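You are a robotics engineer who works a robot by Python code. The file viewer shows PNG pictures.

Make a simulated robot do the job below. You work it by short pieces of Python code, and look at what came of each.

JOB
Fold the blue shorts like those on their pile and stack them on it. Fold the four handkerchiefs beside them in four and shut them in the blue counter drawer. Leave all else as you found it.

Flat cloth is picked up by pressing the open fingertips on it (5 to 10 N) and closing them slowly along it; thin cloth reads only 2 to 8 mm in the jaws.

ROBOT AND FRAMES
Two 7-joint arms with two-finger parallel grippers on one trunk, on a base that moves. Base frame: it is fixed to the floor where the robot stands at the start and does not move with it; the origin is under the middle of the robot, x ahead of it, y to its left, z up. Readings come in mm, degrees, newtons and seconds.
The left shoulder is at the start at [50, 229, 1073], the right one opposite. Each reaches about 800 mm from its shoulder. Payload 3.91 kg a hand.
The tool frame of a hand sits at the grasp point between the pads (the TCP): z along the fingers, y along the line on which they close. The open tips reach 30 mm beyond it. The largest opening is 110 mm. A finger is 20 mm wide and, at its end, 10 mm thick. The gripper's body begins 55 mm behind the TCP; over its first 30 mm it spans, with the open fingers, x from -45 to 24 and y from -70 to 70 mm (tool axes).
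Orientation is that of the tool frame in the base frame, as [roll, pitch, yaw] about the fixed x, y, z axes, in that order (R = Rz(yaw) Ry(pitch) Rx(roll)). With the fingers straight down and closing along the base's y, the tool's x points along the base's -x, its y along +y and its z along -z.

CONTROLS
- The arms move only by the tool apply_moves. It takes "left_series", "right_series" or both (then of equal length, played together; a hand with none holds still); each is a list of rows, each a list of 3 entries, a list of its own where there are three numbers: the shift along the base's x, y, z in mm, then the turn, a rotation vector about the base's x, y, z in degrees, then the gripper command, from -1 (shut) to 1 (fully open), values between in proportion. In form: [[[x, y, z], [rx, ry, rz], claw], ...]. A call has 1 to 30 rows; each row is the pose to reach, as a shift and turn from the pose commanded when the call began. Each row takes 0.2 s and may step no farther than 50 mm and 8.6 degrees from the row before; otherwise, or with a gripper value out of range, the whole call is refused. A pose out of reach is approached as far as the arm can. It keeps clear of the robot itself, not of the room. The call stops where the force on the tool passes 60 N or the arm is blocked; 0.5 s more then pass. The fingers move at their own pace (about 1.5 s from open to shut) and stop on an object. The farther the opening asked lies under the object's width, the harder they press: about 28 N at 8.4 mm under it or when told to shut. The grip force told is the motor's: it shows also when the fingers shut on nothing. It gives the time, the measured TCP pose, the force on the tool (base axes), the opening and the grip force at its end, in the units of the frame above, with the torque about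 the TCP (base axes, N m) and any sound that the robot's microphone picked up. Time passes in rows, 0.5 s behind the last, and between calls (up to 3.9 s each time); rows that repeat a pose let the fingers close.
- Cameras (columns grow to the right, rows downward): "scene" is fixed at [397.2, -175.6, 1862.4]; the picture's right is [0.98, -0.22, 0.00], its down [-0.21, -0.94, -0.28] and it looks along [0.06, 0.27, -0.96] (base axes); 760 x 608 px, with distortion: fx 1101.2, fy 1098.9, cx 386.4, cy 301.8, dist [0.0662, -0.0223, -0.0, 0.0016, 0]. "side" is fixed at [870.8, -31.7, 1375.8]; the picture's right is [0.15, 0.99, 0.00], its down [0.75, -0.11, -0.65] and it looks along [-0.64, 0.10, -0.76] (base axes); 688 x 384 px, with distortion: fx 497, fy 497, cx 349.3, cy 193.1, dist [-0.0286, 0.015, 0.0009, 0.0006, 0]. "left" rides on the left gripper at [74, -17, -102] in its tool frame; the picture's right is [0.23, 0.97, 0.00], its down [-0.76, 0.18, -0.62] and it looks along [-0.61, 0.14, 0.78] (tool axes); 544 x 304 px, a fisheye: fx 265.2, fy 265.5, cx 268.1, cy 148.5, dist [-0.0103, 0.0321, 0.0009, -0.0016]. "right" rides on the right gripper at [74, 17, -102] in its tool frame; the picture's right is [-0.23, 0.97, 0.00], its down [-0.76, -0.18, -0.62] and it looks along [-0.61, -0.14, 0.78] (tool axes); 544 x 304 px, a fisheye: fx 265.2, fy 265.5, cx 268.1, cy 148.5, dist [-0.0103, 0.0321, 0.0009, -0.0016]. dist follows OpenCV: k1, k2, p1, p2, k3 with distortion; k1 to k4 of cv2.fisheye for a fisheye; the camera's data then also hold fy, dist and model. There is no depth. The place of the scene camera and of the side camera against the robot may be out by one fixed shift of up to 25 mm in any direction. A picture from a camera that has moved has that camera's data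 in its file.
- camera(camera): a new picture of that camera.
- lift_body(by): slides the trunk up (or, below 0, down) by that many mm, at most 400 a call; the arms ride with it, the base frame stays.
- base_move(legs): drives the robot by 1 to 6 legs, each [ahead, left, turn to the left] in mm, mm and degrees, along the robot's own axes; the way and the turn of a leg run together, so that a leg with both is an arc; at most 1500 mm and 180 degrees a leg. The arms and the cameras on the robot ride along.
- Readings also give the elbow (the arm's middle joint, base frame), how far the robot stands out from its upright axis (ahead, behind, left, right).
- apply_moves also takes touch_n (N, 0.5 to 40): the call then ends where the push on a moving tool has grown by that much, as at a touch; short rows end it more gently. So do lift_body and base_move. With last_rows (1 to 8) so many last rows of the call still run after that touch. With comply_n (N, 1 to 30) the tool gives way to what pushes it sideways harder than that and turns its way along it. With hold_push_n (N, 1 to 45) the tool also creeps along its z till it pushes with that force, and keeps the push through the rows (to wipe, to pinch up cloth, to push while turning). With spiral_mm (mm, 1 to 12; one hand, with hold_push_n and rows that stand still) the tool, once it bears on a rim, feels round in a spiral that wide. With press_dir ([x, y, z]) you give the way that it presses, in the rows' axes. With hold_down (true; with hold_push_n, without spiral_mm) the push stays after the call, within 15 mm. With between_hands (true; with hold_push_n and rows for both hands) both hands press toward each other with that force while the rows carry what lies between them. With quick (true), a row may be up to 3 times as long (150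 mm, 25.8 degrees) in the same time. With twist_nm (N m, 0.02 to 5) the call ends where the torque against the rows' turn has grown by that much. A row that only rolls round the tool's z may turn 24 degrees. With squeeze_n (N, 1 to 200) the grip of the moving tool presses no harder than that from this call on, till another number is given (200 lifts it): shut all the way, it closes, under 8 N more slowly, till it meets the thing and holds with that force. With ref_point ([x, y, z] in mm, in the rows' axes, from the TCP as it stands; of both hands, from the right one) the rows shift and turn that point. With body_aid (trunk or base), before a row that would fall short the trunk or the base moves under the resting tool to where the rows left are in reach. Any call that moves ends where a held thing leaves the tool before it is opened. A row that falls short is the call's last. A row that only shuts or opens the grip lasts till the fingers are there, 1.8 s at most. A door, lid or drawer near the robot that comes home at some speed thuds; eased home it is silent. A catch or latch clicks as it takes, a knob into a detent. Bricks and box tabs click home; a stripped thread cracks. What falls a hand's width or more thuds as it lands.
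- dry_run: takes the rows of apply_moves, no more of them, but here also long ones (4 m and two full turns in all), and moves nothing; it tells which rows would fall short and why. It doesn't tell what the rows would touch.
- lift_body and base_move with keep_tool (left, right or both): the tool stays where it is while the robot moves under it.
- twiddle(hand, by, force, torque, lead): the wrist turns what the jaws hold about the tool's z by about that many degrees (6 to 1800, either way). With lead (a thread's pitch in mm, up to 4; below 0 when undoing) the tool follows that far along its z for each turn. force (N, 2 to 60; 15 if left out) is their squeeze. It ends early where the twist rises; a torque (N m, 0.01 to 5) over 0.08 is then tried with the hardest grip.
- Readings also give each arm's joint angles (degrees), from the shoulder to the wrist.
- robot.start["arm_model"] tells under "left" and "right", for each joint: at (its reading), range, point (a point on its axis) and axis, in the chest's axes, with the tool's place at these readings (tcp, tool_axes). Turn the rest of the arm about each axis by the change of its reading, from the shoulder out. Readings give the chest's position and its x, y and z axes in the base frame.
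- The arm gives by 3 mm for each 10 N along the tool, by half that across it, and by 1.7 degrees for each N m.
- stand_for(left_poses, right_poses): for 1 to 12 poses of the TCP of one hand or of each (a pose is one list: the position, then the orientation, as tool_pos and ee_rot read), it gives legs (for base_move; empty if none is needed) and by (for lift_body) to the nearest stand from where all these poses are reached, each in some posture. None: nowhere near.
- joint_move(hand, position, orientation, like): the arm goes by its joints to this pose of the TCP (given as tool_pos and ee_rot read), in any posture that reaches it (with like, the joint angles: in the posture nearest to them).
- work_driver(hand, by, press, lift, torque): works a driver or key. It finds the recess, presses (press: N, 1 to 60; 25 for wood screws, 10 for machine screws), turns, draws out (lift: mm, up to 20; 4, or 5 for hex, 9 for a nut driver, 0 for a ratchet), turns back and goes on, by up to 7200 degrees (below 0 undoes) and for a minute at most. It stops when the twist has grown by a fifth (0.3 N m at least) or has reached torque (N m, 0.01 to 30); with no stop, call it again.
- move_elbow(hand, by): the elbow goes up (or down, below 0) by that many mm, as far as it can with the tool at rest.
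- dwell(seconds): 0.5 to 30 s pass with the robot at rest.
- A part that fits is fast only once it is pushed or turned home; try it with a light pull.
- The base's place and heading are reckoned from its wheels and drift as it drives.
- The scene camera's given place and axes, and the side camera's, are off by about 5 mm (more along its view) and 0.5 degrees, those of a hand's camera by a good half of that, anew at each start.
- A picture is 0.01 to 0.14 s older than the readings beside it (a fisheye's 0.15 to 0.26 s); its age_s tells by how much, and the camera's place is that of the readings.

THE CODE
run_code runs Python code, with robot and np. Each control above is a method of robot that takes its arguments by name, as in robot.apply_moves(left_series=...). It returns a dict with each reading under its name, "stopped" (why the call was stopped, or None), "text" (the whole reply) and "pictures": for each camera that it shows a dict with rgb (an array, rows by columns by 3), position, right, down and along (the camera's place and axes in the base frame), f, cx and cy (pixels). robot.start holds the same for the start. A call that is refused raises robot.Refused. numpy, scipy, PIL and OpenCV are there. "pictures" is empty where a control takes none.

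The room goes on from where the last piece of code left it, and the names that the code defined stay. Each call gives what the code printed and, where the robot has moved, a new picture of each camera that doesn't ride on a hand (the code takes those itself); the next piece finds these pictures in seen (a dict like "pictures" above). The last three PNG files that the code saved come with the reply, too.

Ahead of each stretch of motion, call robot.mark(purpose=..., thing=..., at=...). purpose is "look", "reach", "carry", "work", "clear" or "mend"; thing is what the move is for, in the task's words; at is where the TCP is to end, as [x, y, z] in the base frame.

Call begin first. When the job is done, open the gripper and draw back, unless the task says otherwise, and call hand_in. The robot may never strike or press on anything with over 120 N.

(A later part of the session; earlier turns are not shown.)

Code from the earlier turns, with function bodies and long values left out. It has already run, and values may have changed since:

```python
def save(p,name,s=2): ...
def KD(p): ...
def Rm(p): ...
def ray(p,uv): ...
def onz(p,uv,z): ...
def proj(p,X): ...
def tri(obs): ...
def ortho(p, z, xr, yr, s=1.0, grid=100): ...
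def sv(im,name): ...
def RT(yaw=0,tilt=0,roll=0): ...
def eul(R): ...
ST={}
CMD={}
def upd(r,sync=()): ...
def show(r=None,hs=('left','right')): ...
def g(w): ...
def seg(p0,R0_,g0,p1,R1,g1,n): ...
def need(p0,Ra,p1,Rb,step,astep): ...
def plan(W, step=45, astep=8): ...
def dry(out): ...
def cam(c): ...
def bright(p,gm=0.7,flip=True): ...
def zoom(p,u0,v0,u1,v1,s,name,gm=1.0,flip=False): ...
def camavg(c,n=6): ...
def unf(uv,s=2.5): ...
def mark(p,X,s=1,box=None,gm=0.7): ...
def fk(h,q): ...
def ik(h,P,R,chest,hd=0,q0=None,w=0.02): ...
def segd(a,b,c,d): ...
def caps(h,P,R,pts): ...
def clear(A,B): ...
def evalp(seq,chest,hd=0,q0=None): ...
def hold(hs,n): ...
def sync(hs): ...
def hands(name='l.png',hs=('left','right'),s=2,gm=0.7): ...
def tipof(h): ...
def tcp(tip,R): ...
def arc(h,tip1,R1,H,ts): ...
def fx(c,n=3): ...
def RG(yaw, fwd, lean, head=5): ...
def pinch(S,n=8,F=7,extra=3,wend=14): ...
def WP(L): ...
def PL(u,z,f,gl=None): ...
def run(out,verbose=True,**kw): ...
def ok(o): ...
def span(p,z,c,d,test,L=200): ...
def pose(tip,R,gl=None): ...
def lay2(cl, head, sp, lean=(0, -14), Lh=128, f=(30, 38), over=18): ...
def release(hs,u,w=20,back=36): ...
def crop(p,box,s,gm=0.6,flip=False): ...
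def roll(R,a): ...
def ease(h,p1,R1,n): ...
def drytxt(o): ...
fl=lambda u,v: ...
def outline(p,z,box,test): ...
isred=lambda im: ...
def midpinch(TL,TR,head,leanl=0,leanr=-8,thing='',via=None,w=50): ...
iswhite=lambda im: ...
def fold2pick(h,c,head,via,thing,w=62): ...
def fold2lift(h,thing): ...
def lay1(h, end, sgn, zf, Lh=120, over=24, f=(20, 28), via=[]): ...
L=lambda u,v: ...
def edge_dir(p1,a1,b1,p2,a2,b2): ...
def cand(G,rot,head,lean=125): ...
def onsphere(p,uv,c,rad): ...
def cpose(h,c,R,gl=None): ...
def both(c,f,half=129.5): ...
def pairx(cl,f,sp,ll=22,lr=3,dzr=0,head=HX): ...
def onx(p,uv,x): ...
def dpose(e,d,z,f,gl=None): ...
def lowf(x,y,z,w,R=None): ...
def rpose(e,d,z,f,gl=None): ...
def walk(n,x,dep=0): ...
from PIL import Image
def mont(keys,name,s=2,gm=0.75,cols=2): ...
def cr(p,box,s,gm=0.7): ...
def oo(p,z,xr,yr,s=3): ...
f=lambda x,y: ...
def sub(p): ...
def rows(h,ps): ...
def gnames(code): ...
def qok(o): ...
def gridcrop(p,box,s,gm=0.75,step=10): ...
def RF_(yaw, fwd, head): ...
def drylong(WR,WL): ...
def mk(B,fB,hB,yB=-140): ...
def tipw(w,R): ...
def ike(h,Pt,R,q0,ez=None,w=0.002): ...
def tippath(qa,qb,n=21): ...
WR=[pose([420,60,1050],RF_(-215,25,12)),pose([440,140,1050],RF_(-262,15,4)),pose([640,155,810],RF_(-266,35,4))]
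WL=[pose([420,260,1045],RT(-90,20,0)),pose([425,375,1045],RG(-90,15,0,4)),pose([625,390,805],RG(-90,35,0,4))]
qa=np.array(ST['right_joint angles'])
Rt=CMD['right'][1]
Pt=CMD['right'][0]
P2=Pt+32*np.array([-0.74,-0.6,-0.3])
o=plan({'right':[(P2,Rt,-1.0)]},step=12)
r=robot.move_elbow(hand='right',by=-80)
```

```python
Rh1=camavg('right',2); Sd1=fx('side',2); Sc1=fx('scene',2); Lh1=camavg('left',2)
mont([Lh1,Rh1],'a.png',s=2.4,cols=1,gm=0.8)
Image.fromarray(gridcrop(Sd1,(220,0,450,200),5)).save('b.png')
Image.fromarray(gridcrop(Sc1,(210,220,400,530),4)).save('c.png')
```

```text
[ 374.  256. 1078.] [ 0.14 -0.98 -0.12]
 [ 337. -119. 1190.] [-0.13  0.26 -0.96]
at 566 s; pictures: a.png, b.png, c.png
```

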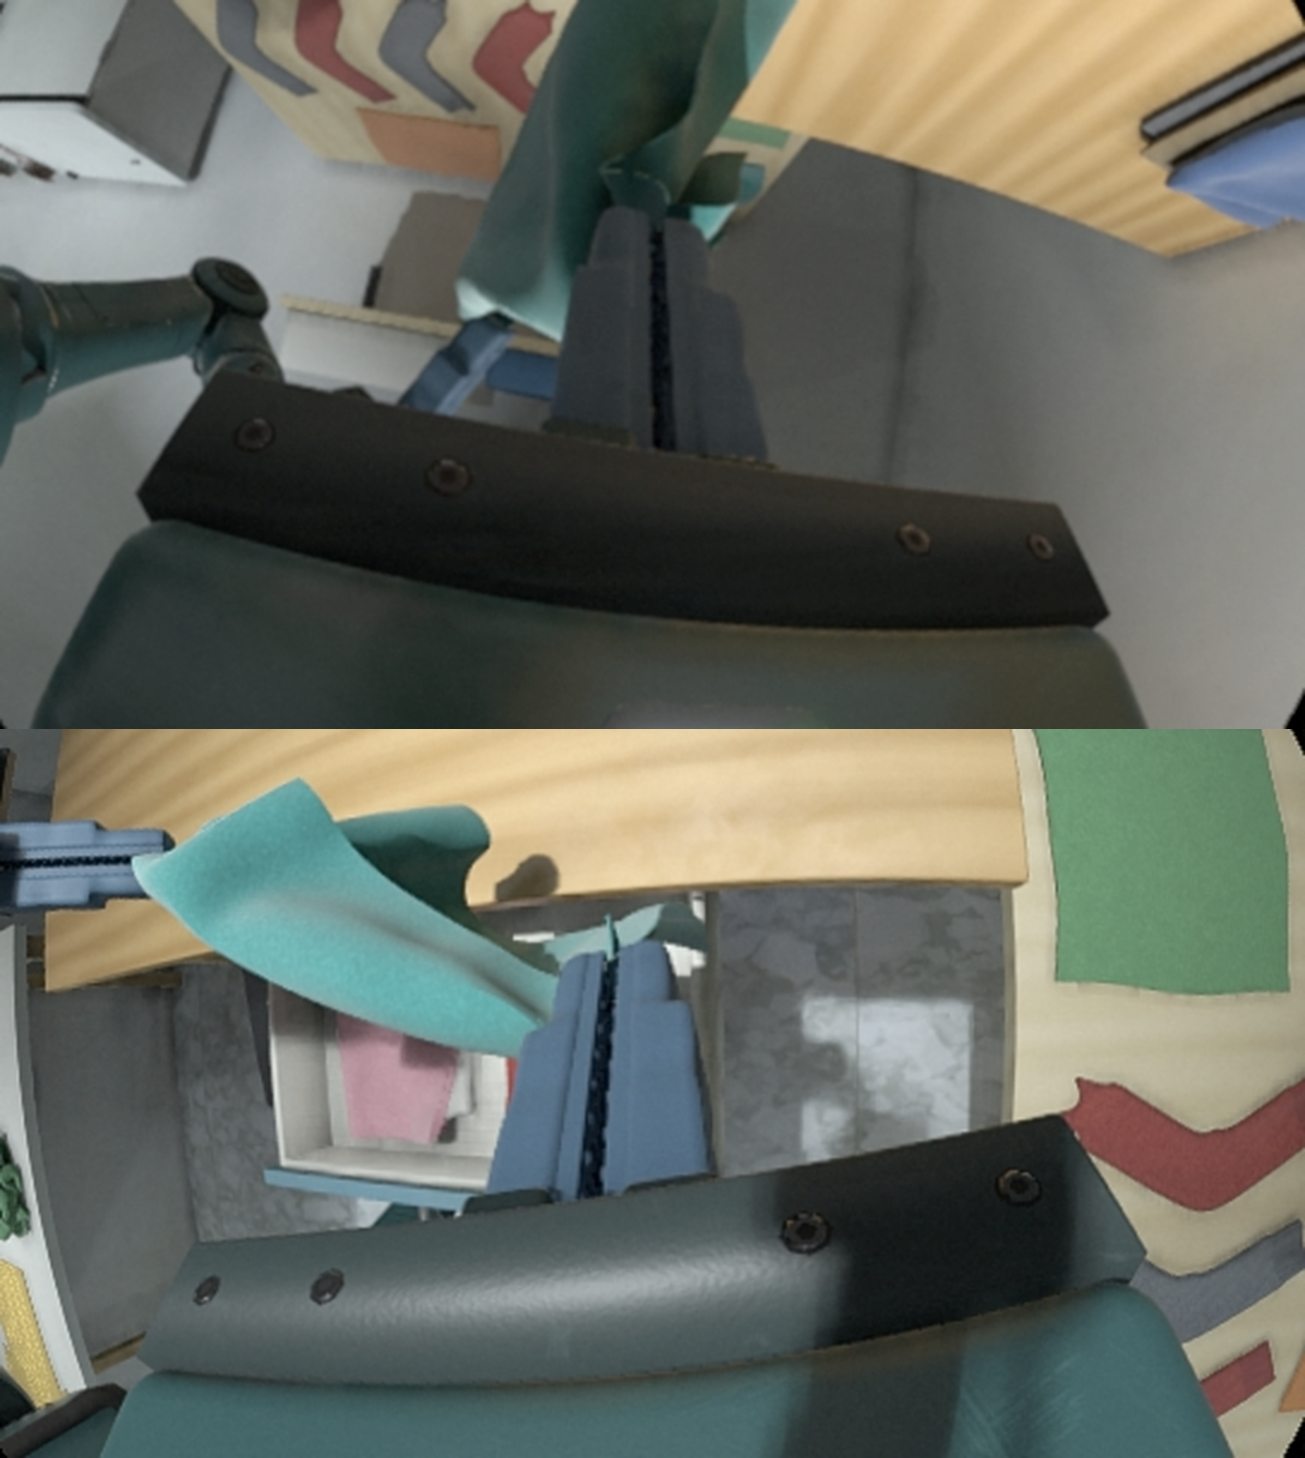

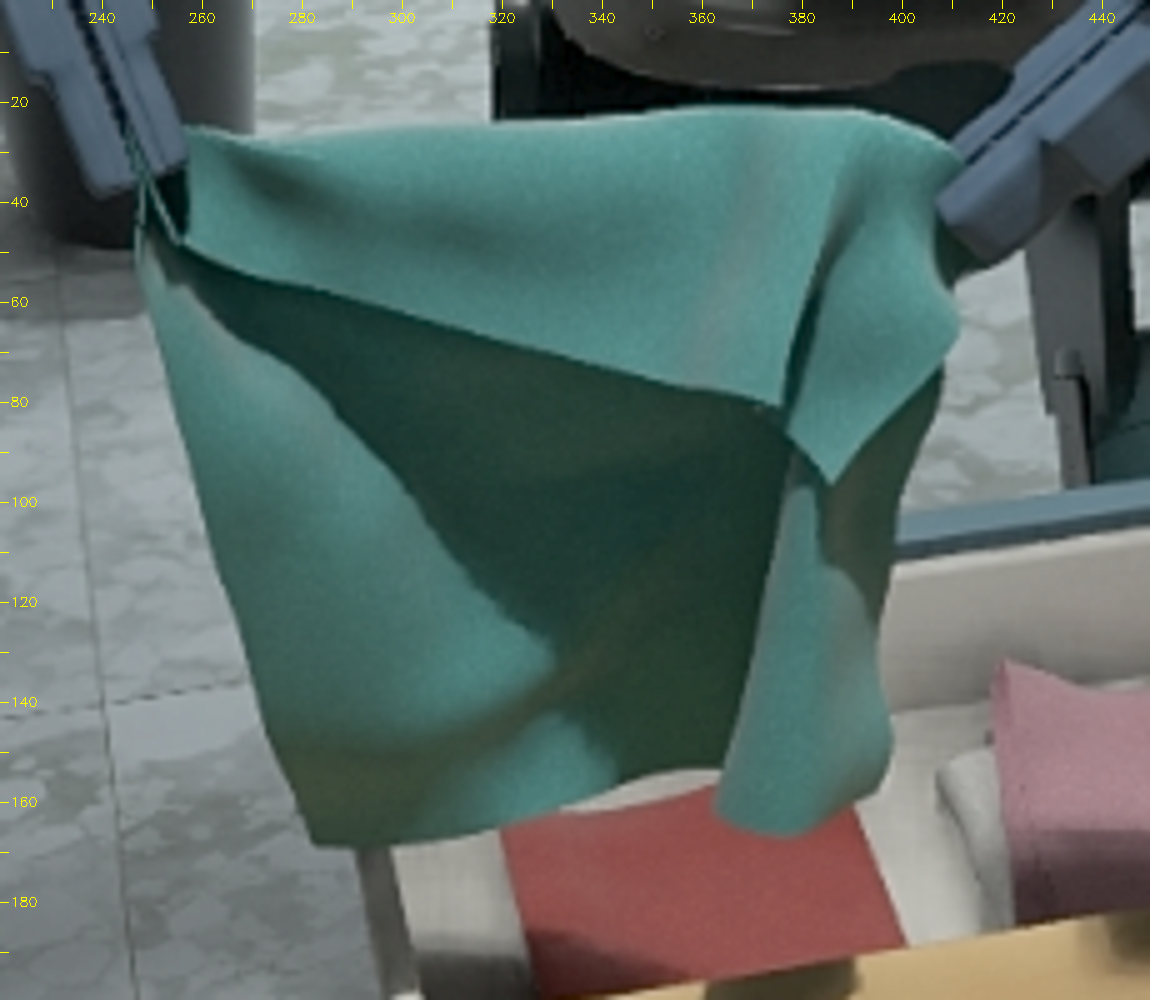

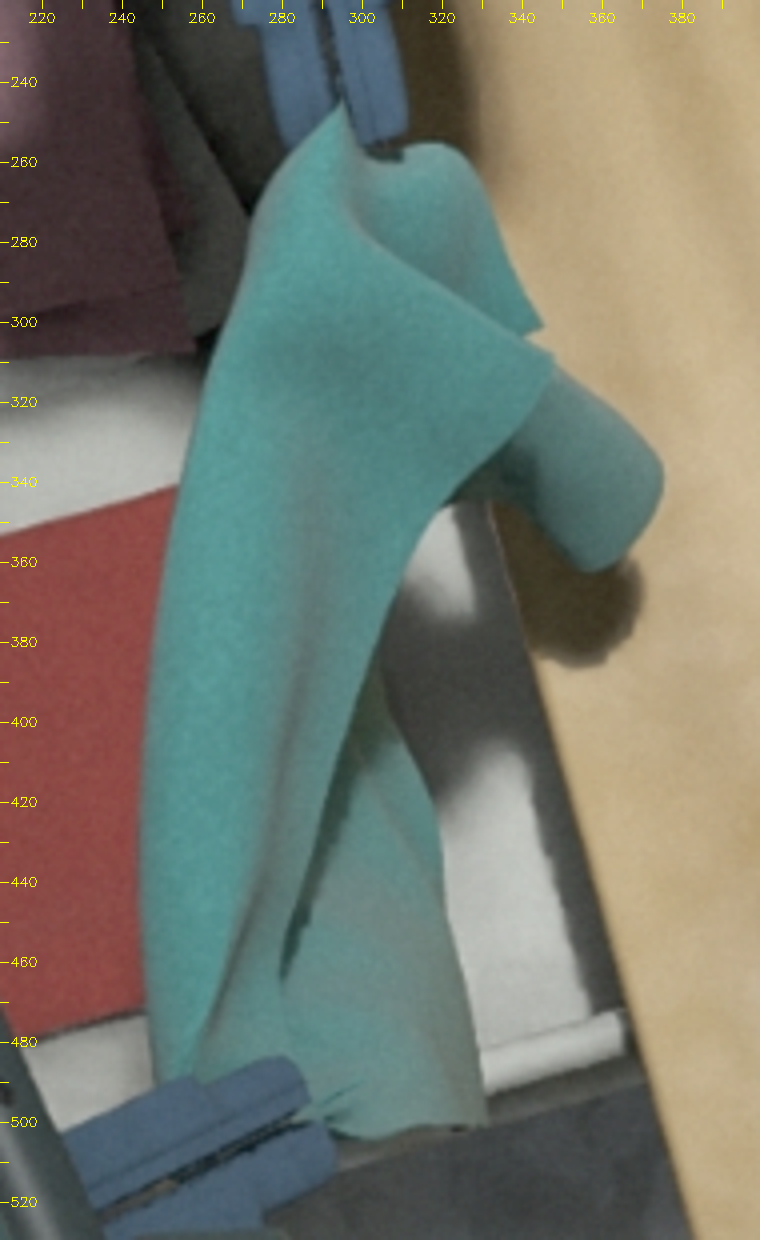

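```python
sync(('right',))
WR=[pose([400,30,1052],RF_(-215,27,14)),pose([440,140,1050],RF_(-266,18,4))]
WL=[pose([410,245,1045],RT(-90,22,0),-1.0),pose([426,370,1040],RG(-90,18,0,4))]
o=plan({'right':WR,'left':WL},step=24,astep=6.5)
tips={h:np.array([p+30*R.apply([0,0,1]) for p,R,_ in o[h]]) for h in o}
print(np.round(np.linalg.norm(tips['left']-tips['right'],axis=1)))
t_=drytxt(o); print(t_)
if 'every row' in t_:
    robot.mark(purpose='carry',thing='fourth handkerchief (teal), spread it',at=[431,139,1079])
    r=run(o); print(r['right_joint angles'])
    for i in range(4): cam('left')
    Rh1=camavg('right',2); Sd1=fx('side',2); Sc1=fx('scene',2); Lh1=camavg('left',2)
    mont([Lh1,Rh1],'a.png',s=2.4,cols=1,gm=0.8)
    Image.fromarray(gridcrop(Sd1,(380,0,688,220),4)).save('b.png')
```

```text
[199. 201. 203. 206. 209. 212. 215. 217. 219. 221. 223. 225. 227. 229.
 231.]
every row is in reach
right pos [431.1, 139.8, 1078.5] rot [-161.5, 0.0, -85.2] F [-0.4, -0.3, -0.8] w 2.2 gf 28.2 elb [287.1, -136.0, 1161.0]
left pos [416.0, 369.4, 1065.8] rot [161.9, 0.1, 93.9] F [-0.1, -0.4, -0.3] w 2.0 gf 27.7 elb [230.9, 639.1, 1247.9]
  > left joints allow a turn about the tool's z of: [150.0, -190.0]
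  > right joints allow a turn about the tool's z of: [10.0, -330.0]
  > stops so far: 1
[94.4, 29.0, -72.1, 103.8, -99.1, 102.0, 157.2]
 [ 363.  438. 1157.] [ 0.42 -0.58 -0.7 ]
 [ 388.   63. 1171.] [ 0.33  0.64 -0.7 ]
at 571 s; pictures: scene, side, a.png, b.png
```

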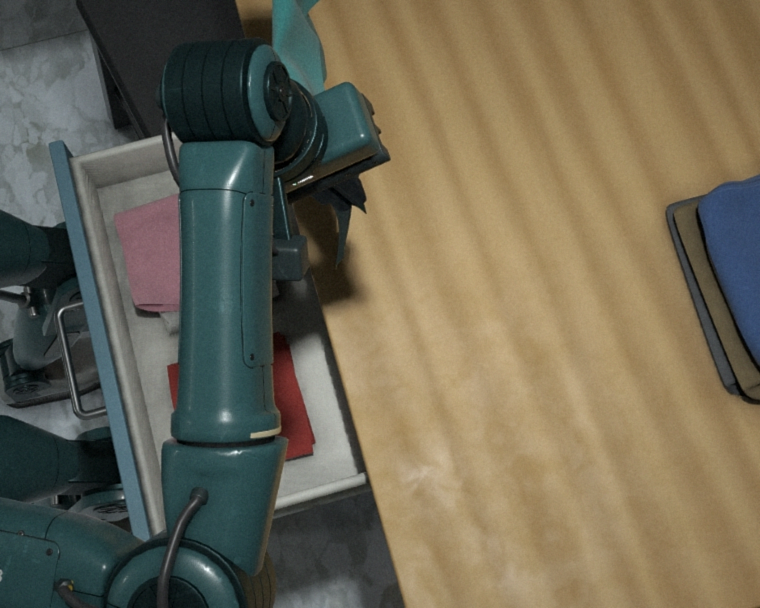

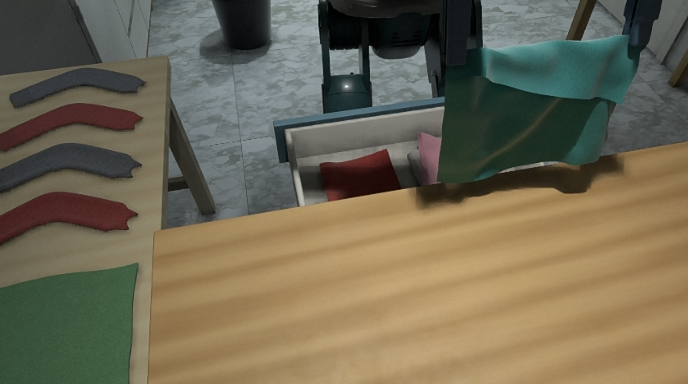

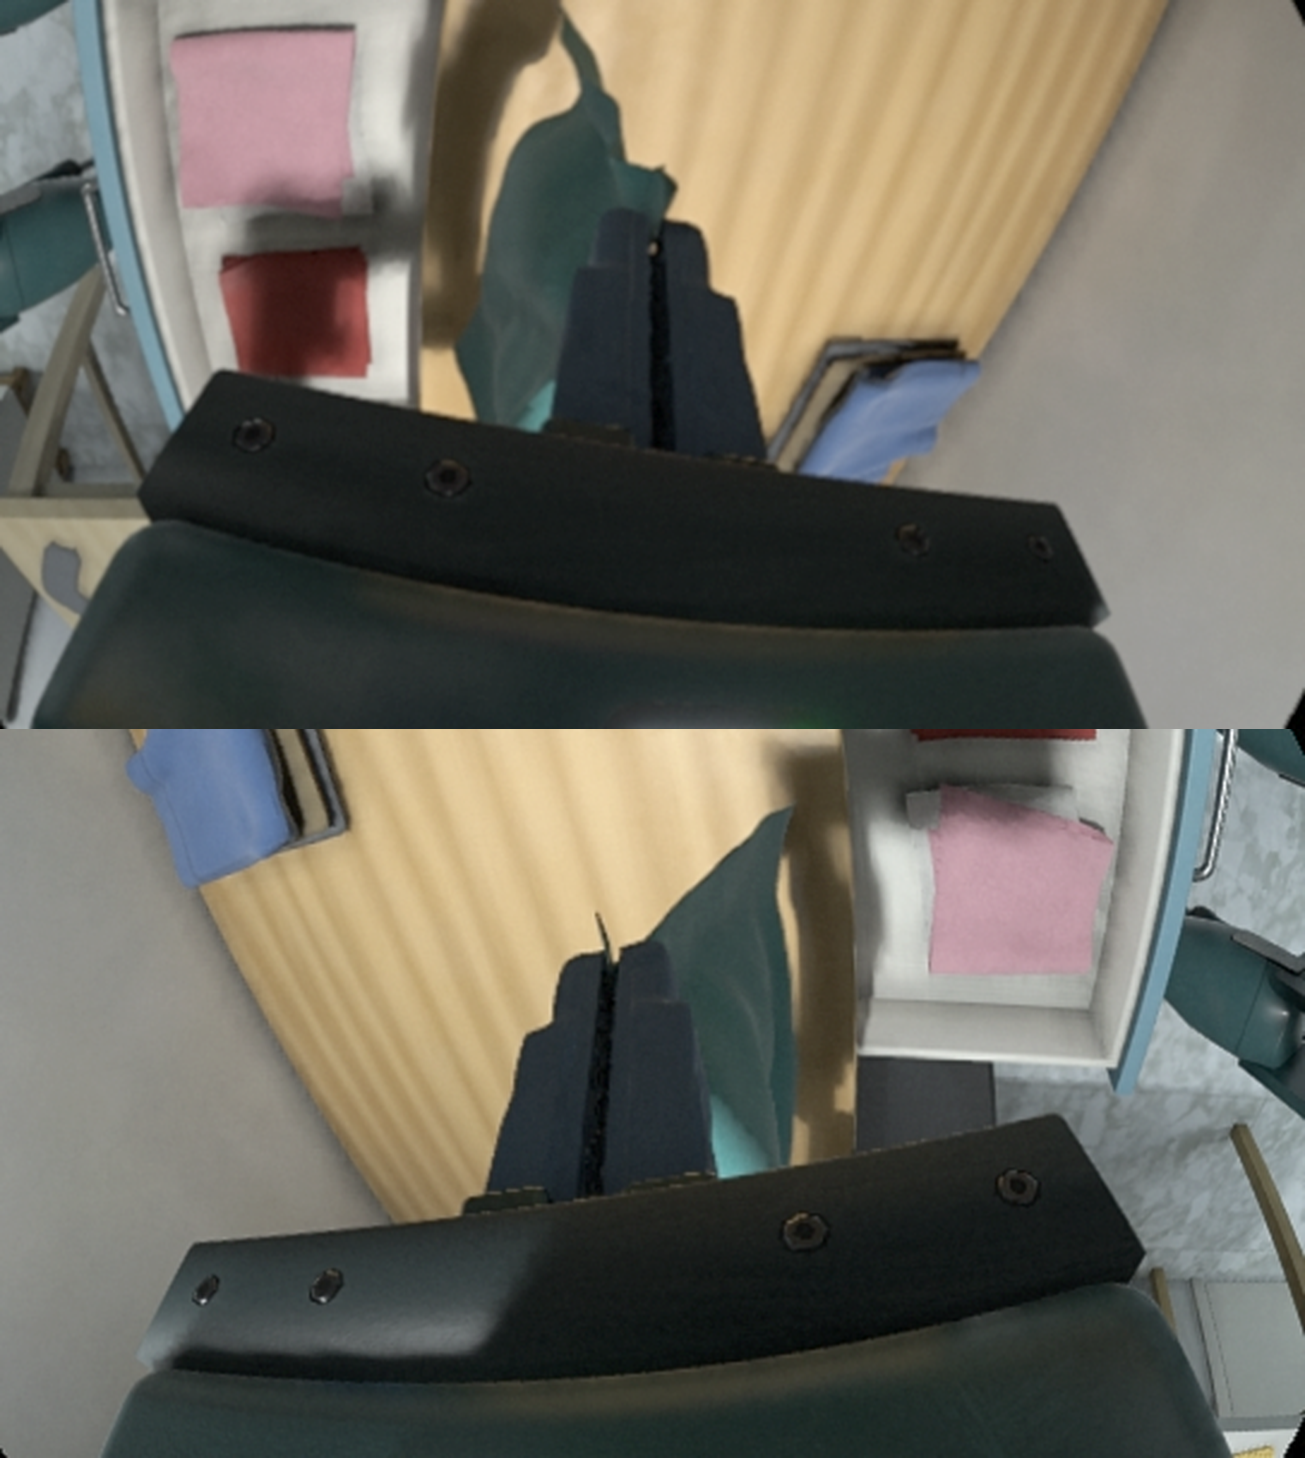

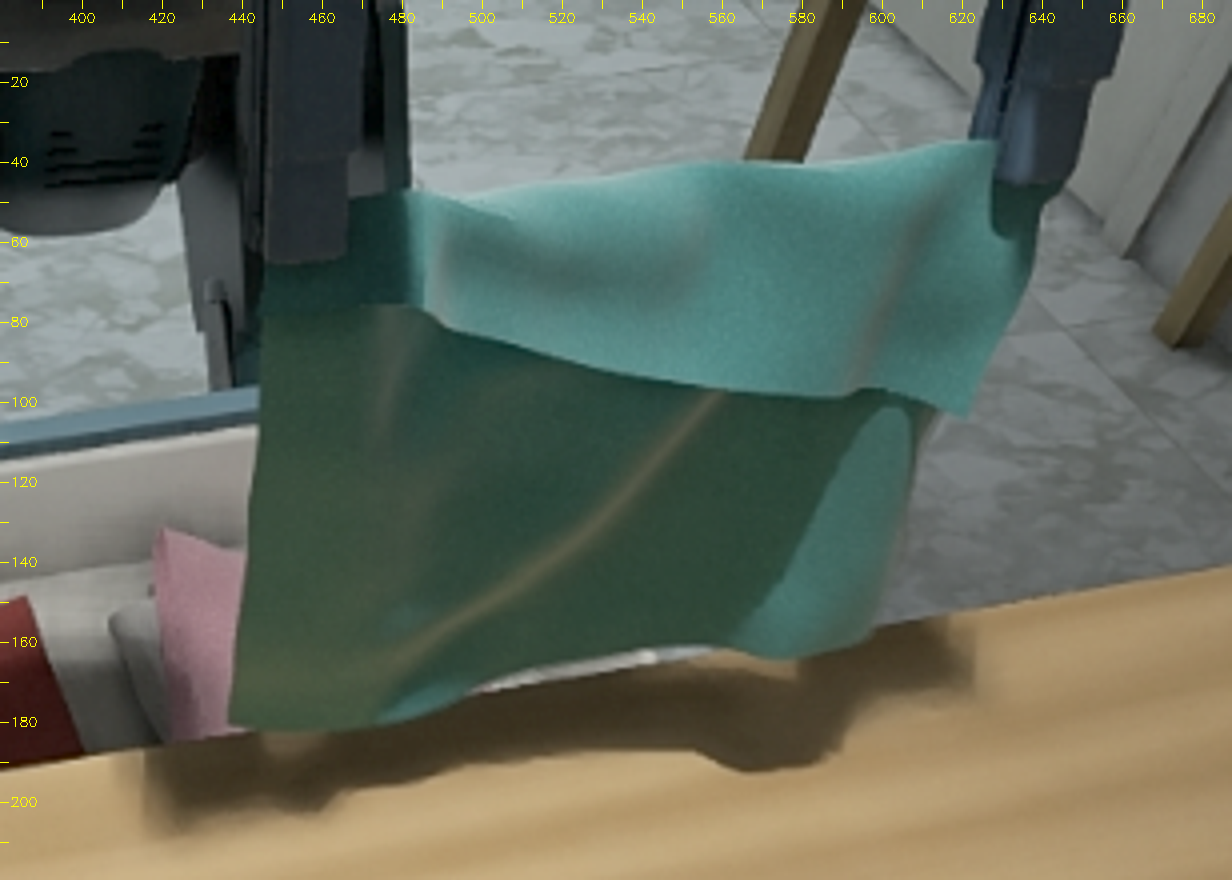

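```python
Image.fromarray(np.hstack([gridcrop(Lh1,(180,0,320,190),5),gridcrop(Rh1,(220,10,360,200),5)])).save('a.png')
print('Q',tri([(Sd1,(437,180)),(Rh1,(330.5,32))]))
print('S',tri([(Sd1,(622,103)),(Lh1,(275.5,69))]),tri([(Sd1,(622,103)),(Lh1,(282,77))]))
print('R',tri([(Sd1,(597,157)),(Lh1,(234,4))]))
print('P',tri([(Sd1,(446,78)),(Rh1,(248.5,76))]))
print(tipof('left'),tipof('right'))
```

```text
Q (array([427.9, 155.3, 841.2]), [1.8, 1.8])
S (array([451.5, 365.7, 972. ]), [2.4, 2.4]) (array([456.8, 361.2, 976.7]), [2.8, 2.8])
R (array([432.1, 392.1, 853.3]), [3.9, 3.9])
P (array([ 454.9,  128.1, 1037.6]), [0.9, 0.9])
[ 426.  370. 1040.] [ 440.  140. 1050.]
at 571 s; pictures: a.png
```

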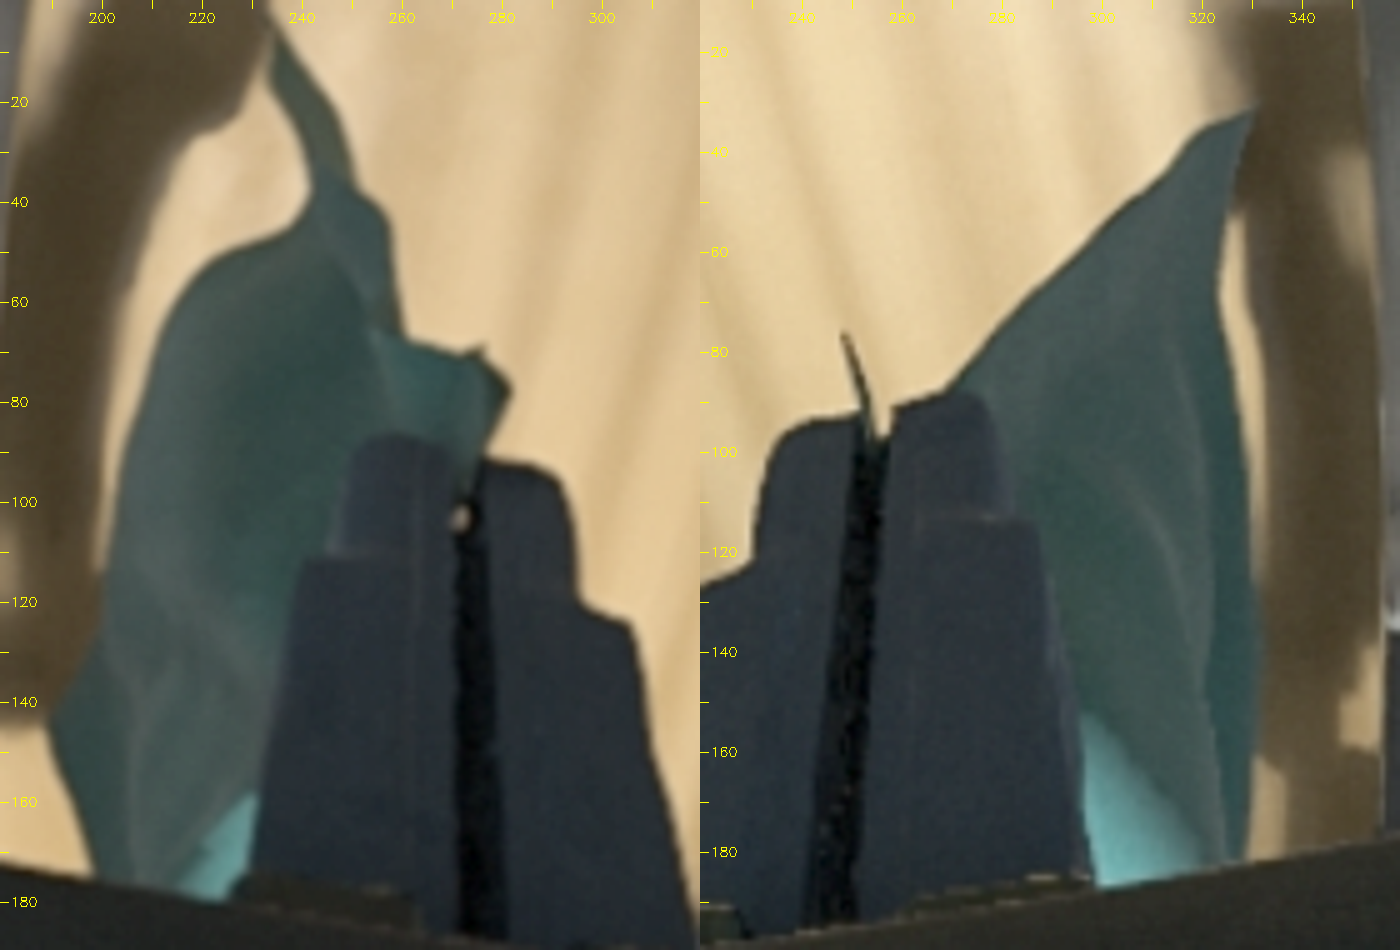

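```python
Rs=[(426,1018,20),(470,976,26),(535,926,34),(590,880,41),(606,846,43),(615,813,43)]
Ls=[(411,994,20),(450,956,26),(508,913,34),(560,876,41),(573,841,43),(581,807,43)]
WR=[pose([x_,140+0.063*(x_-440),z_],RF_(-266,f_,4)) for x_,z_,f_ in Rs]
WL=[pose([x_,369+0.063*(x_-426),z_],RG(-90,f_,0,4)) for x_,z_,f_ in Ls]
o=plan({'right':WR,'left':WL},step=27,astep=6)
tips={h:np.array([p+30*R.apply([0,0,1]) for p,R,_ in o[h]]) for h in o}
print(np.round(np.linalg.norm(tips['left']-tips['right'],axis=1)))
t_=drytxt(o); print(t_)
if 'every row' in t_:
    robot.mark(purpose='carry',thing='fourth handkerchief (teal), lay it flat',at=[595,150,835])
    r=run(o)
    Rh1=camavg('right',2); Sd1=fx('side',2); Sc1=fx('scene',2); Lh1=camavg('left',2)
    mont([Lh1,Rh1],'a.png',s=2.4,cols=1,gm=0.8)
    Image.fromarray(gridcrop(Sd1,(380,110,688,384),4)).save('b.png')
```

```text
[231. 231. 231. 230. 230. 230. 230. 230. 230. 230. 230. 230. 230. 230.
 230.]
every row is in reach
right pos [595.2, 150.2, 836.7] rot [-136.4, -0.2, -85.7] F [-0.8, -1.6, 2.6] w 2.0 gf 27.8 elb [288.0, -94.1, 1034.3]
left pos [559.4, 376.8, 827.6] rot [136.7, 0.1, 93.8] F [0.6, -0.5, 2.1] w 2.0 gf 28.0 elb [289.0, 587.9, 1115.0]
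  > left joints allow a turn about the tool's z of: [200.0, -250.0]
  > right joints allow a turn about the tool's z of: [30.0, -360.0]
  > stops so far: 1
 [472. 444. 890.] [ 0.68 -0.56 -0.47]
 [518.  71. 900.] [ 0.59  0.65 -0.47]
at 575 s; pictures: scene, side, a.png, b.png
```

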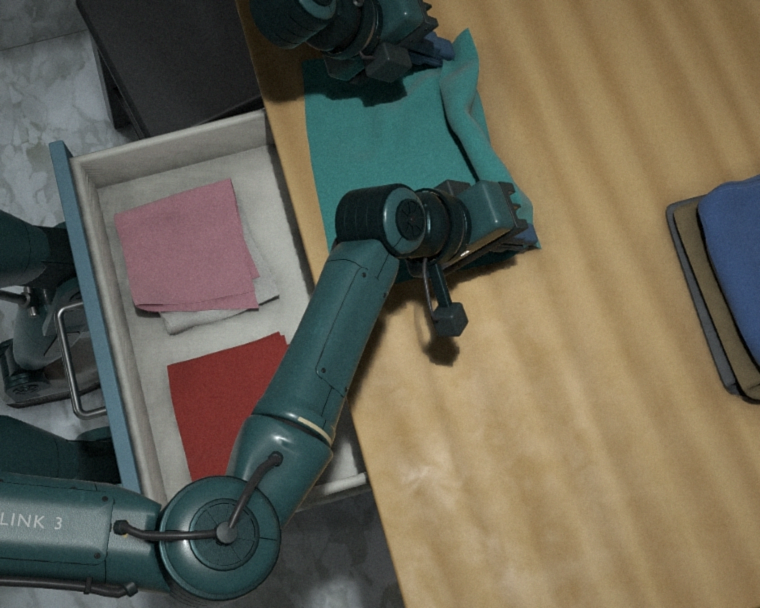

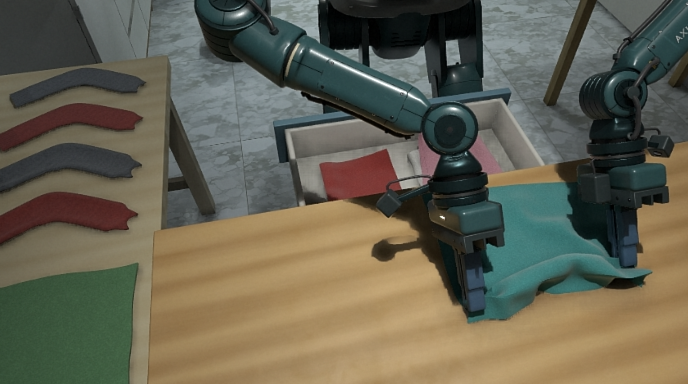

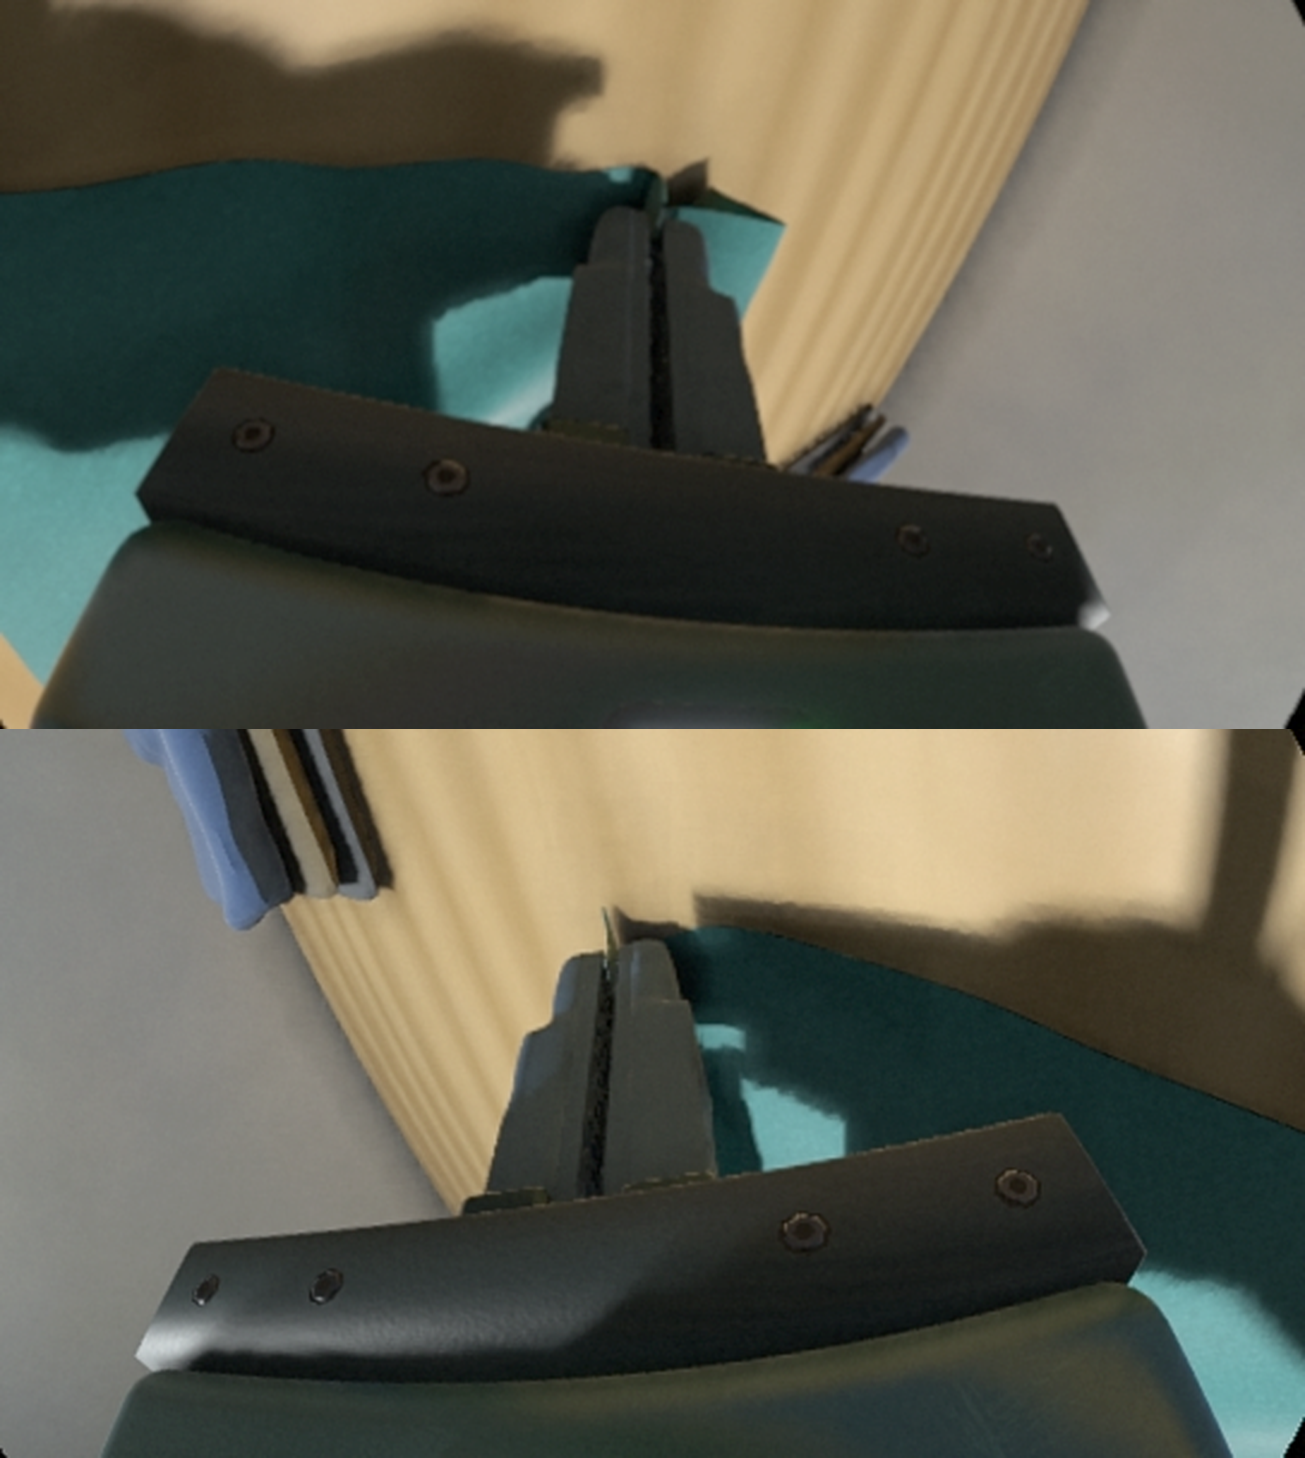

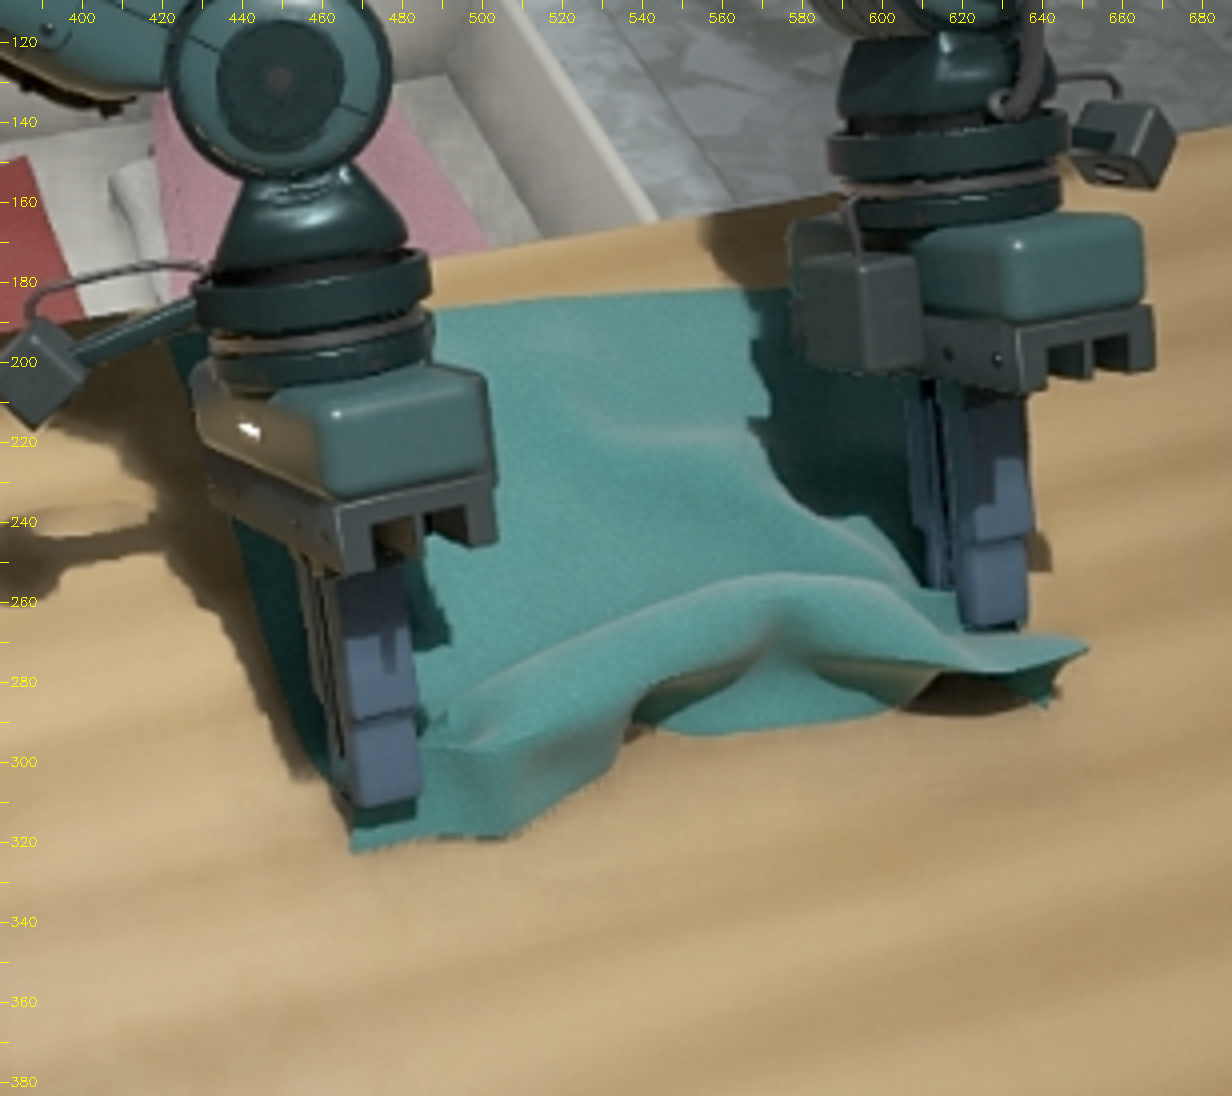

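```python
o={}
for h in ('left','right'):
    p,R=CMD[h]; up=R.apply([0,1,0]); up=up*np.sign(up[2]); az=R.apply([0,0,1])
    L_=[(p+up*4+[0,0,2],R,g(10)),(p+up*9+[0,0,3],R,g(20)),(p+up*12+[0,0,4],R,g(26)),(p+up*12-az*12+[0,0,8],R,g(26)),(p+up*12-az*28+[0,0,16],R,g(28)),(p+up*12-az*40+[0,0,40],R,g(34))]
    o[h]=L_
robot.mark(purpose='clear',thing='fourth handkerchief (teal)',at=[560,440,930])
r=run(o,verbose=False)
WR=[pose([440,60,905],RG(-110,8,-10,-80),g(50))]
WL=[pose([600,470,905],RG(-65,8,-14,-80),g(50))]
o=plan({'right':WR,'left':WL},step=26,astep=7.5)
t_=drytxt(o); print(t_)
if 'every row' in t_: r=run(o)
Sd1=fx('side',3); Sc1=fx('scene',3)
sv(ortho(Sc1,802,(360,720),(80,460),s=2.6,grid=50),'a.png')
Image.fromarray(gridcrop(Sd1,(380,130,688,384),4)).save('b.png')
```

```text
every row is in reach
right pos [434.9, 63.2, 934.6] rot [175.8, -11.8, -8.3] F [-0.4, -0.4, -0.1] w 50.1 gf 0.1 elb [259.9, -184.2, 1142.1]
left pos [591.2, 472.1, 931.1] rot [166.9, -9.1, 36.9] F [-0.4, -0.6, -0.2] w 49.0 gf 0.0 elb [274.0, 611.9, 1172.0]
  > left joints allow a turn about the tool's z of: [50.0, -290.0]
  > right joints allow a turn about the tool's z of: [100.0, -250.0]
  > stops so far: 1
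at 580 s; pictures: scene, side, a.png, b.png
```

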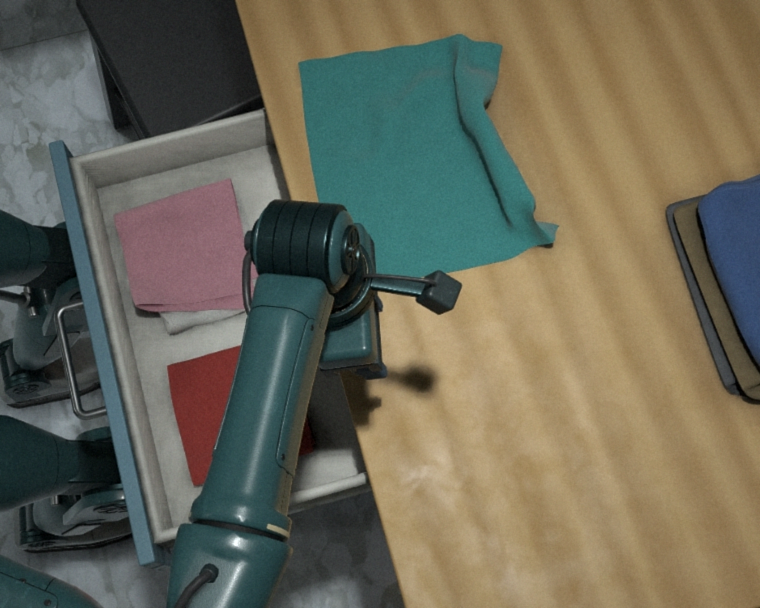

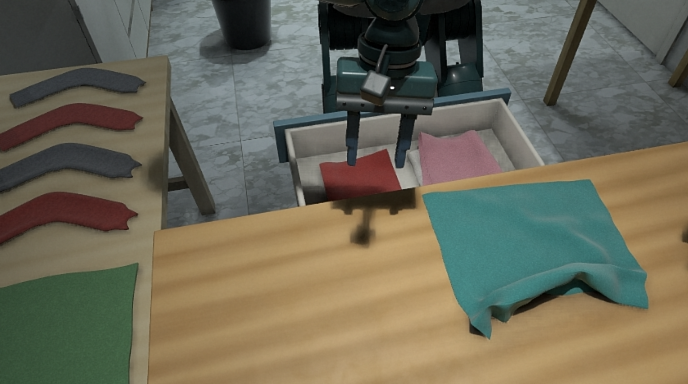

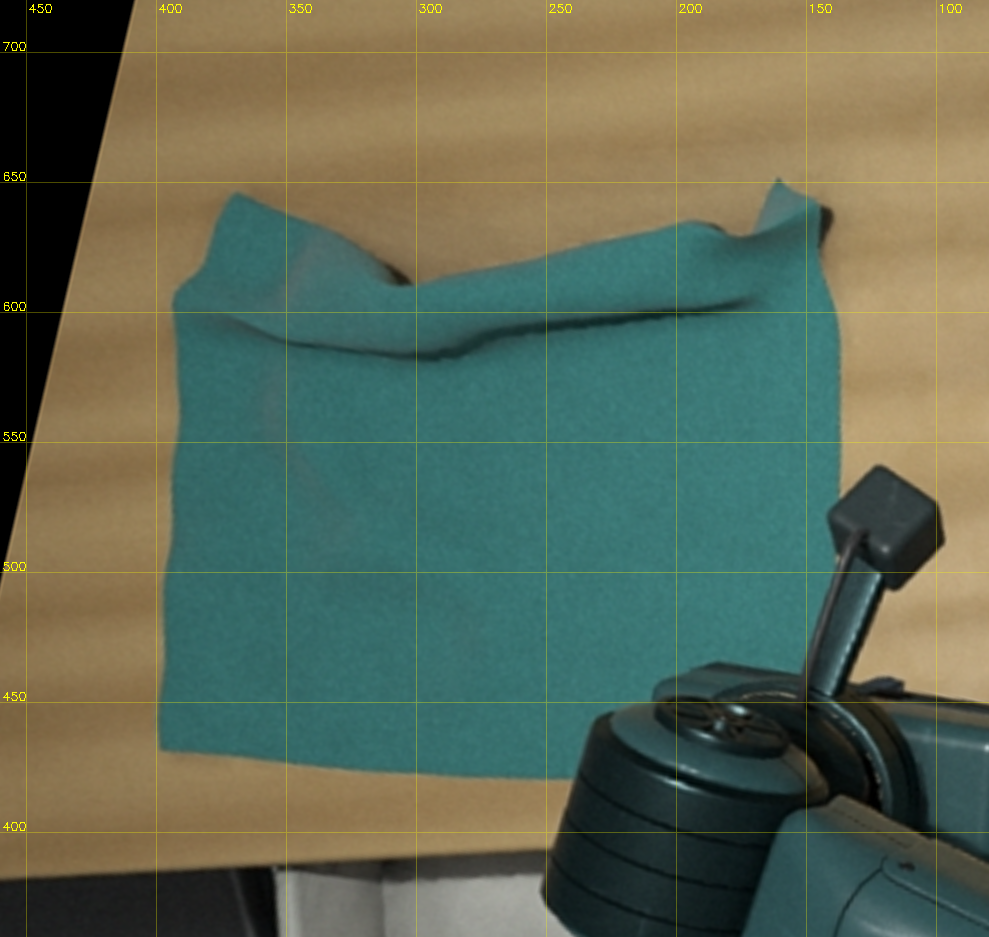

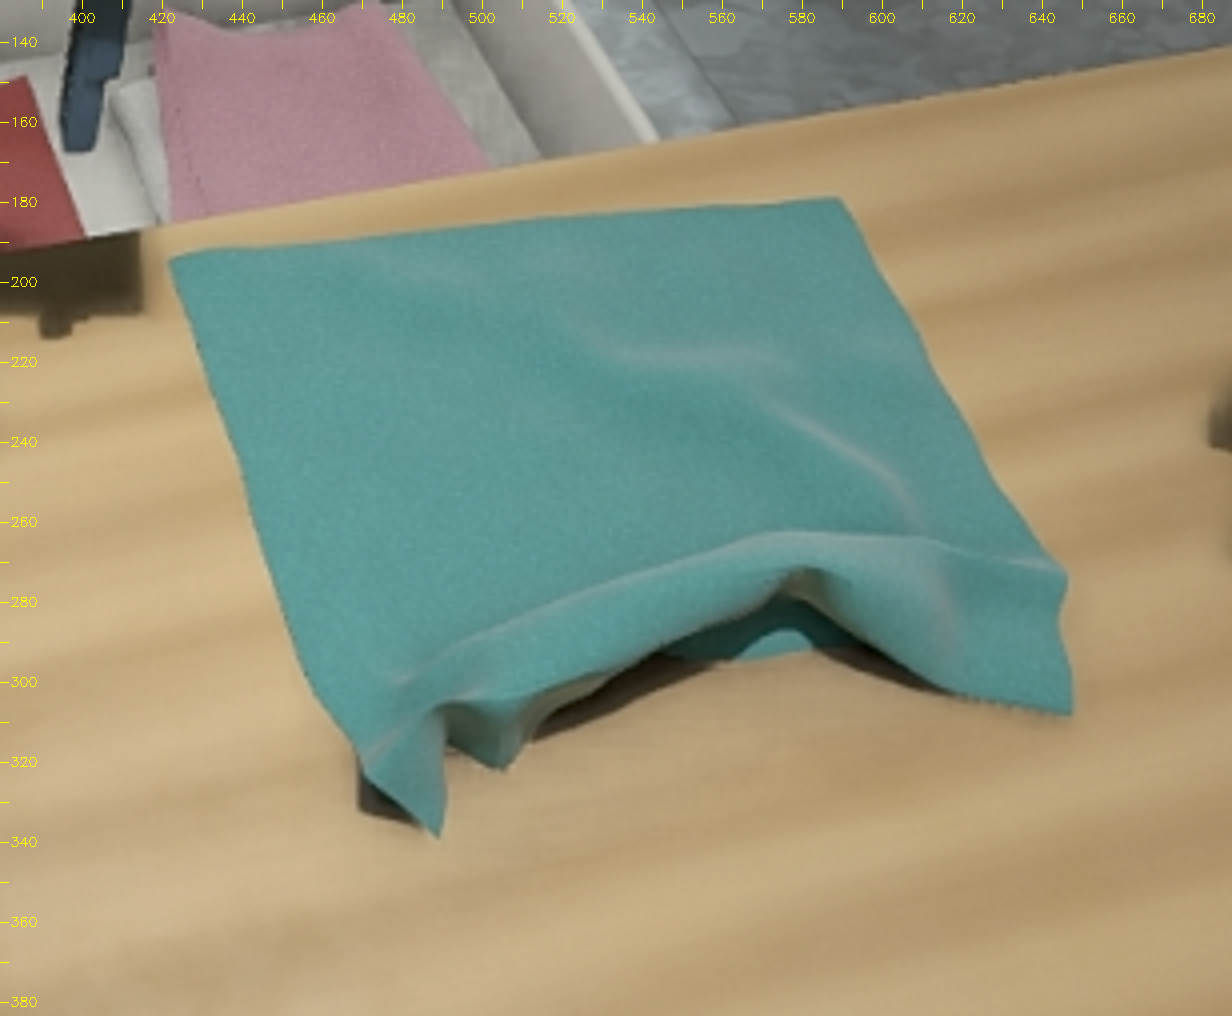

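```python
print('R side',onz(Sd1,(589.5,179),802),'scene',onz(Sc1,(299,61.5),802))
print('Q side',onz(Sd1,(421.5,194),802))
print('S side',onz(Sd1,(647.5,308),802),'scene',onz(Sc1,(502,44.5),802))
print('arch',tri([(Sd1,(581,272)),(Sc1,(487,109))]))
Rh1=camavg('right',3); Lh1=camavg('left',3)
mont([Lh1,Rh1],'a.png',s=2.4,cols=1,gm=0.8)
print('Q right cam'); sv(ortho(Rh1,803,(360,560),(80,300),s=3,grid=20),'b.png')
print(np.round(RG(-90,0,-14,-90).apply([0,0,1]),2),np.round(RG(-90,10,0,-90).apply([0,0,1]),2),np.round(RG(-90,0,0,-90).apply([1,0,0]),2))
```

```text
R side [[427.5 398.6 802. ]] scene [[433. 399. 802.]]
Q side [[418.3 137.9 802. ]]
S side [[641.5 371.3 802. ]] scene [[646.5 370.7 802. ]]
arch (array([603.8, 282.1, 847.8]), [1.1, 1.1])
 [ 613.  537. 1037.] [-0.2  -0.54 -0.82]
 [ 483.   47. 1052.] [-0.42  0.15 -0.9 ]
Q right cam
[ 0.24  0.   -0.97] [ 0.   -0.17 -0.98] [1. 0. 0.]
at 580 s; pictures: a.png, b.png
```

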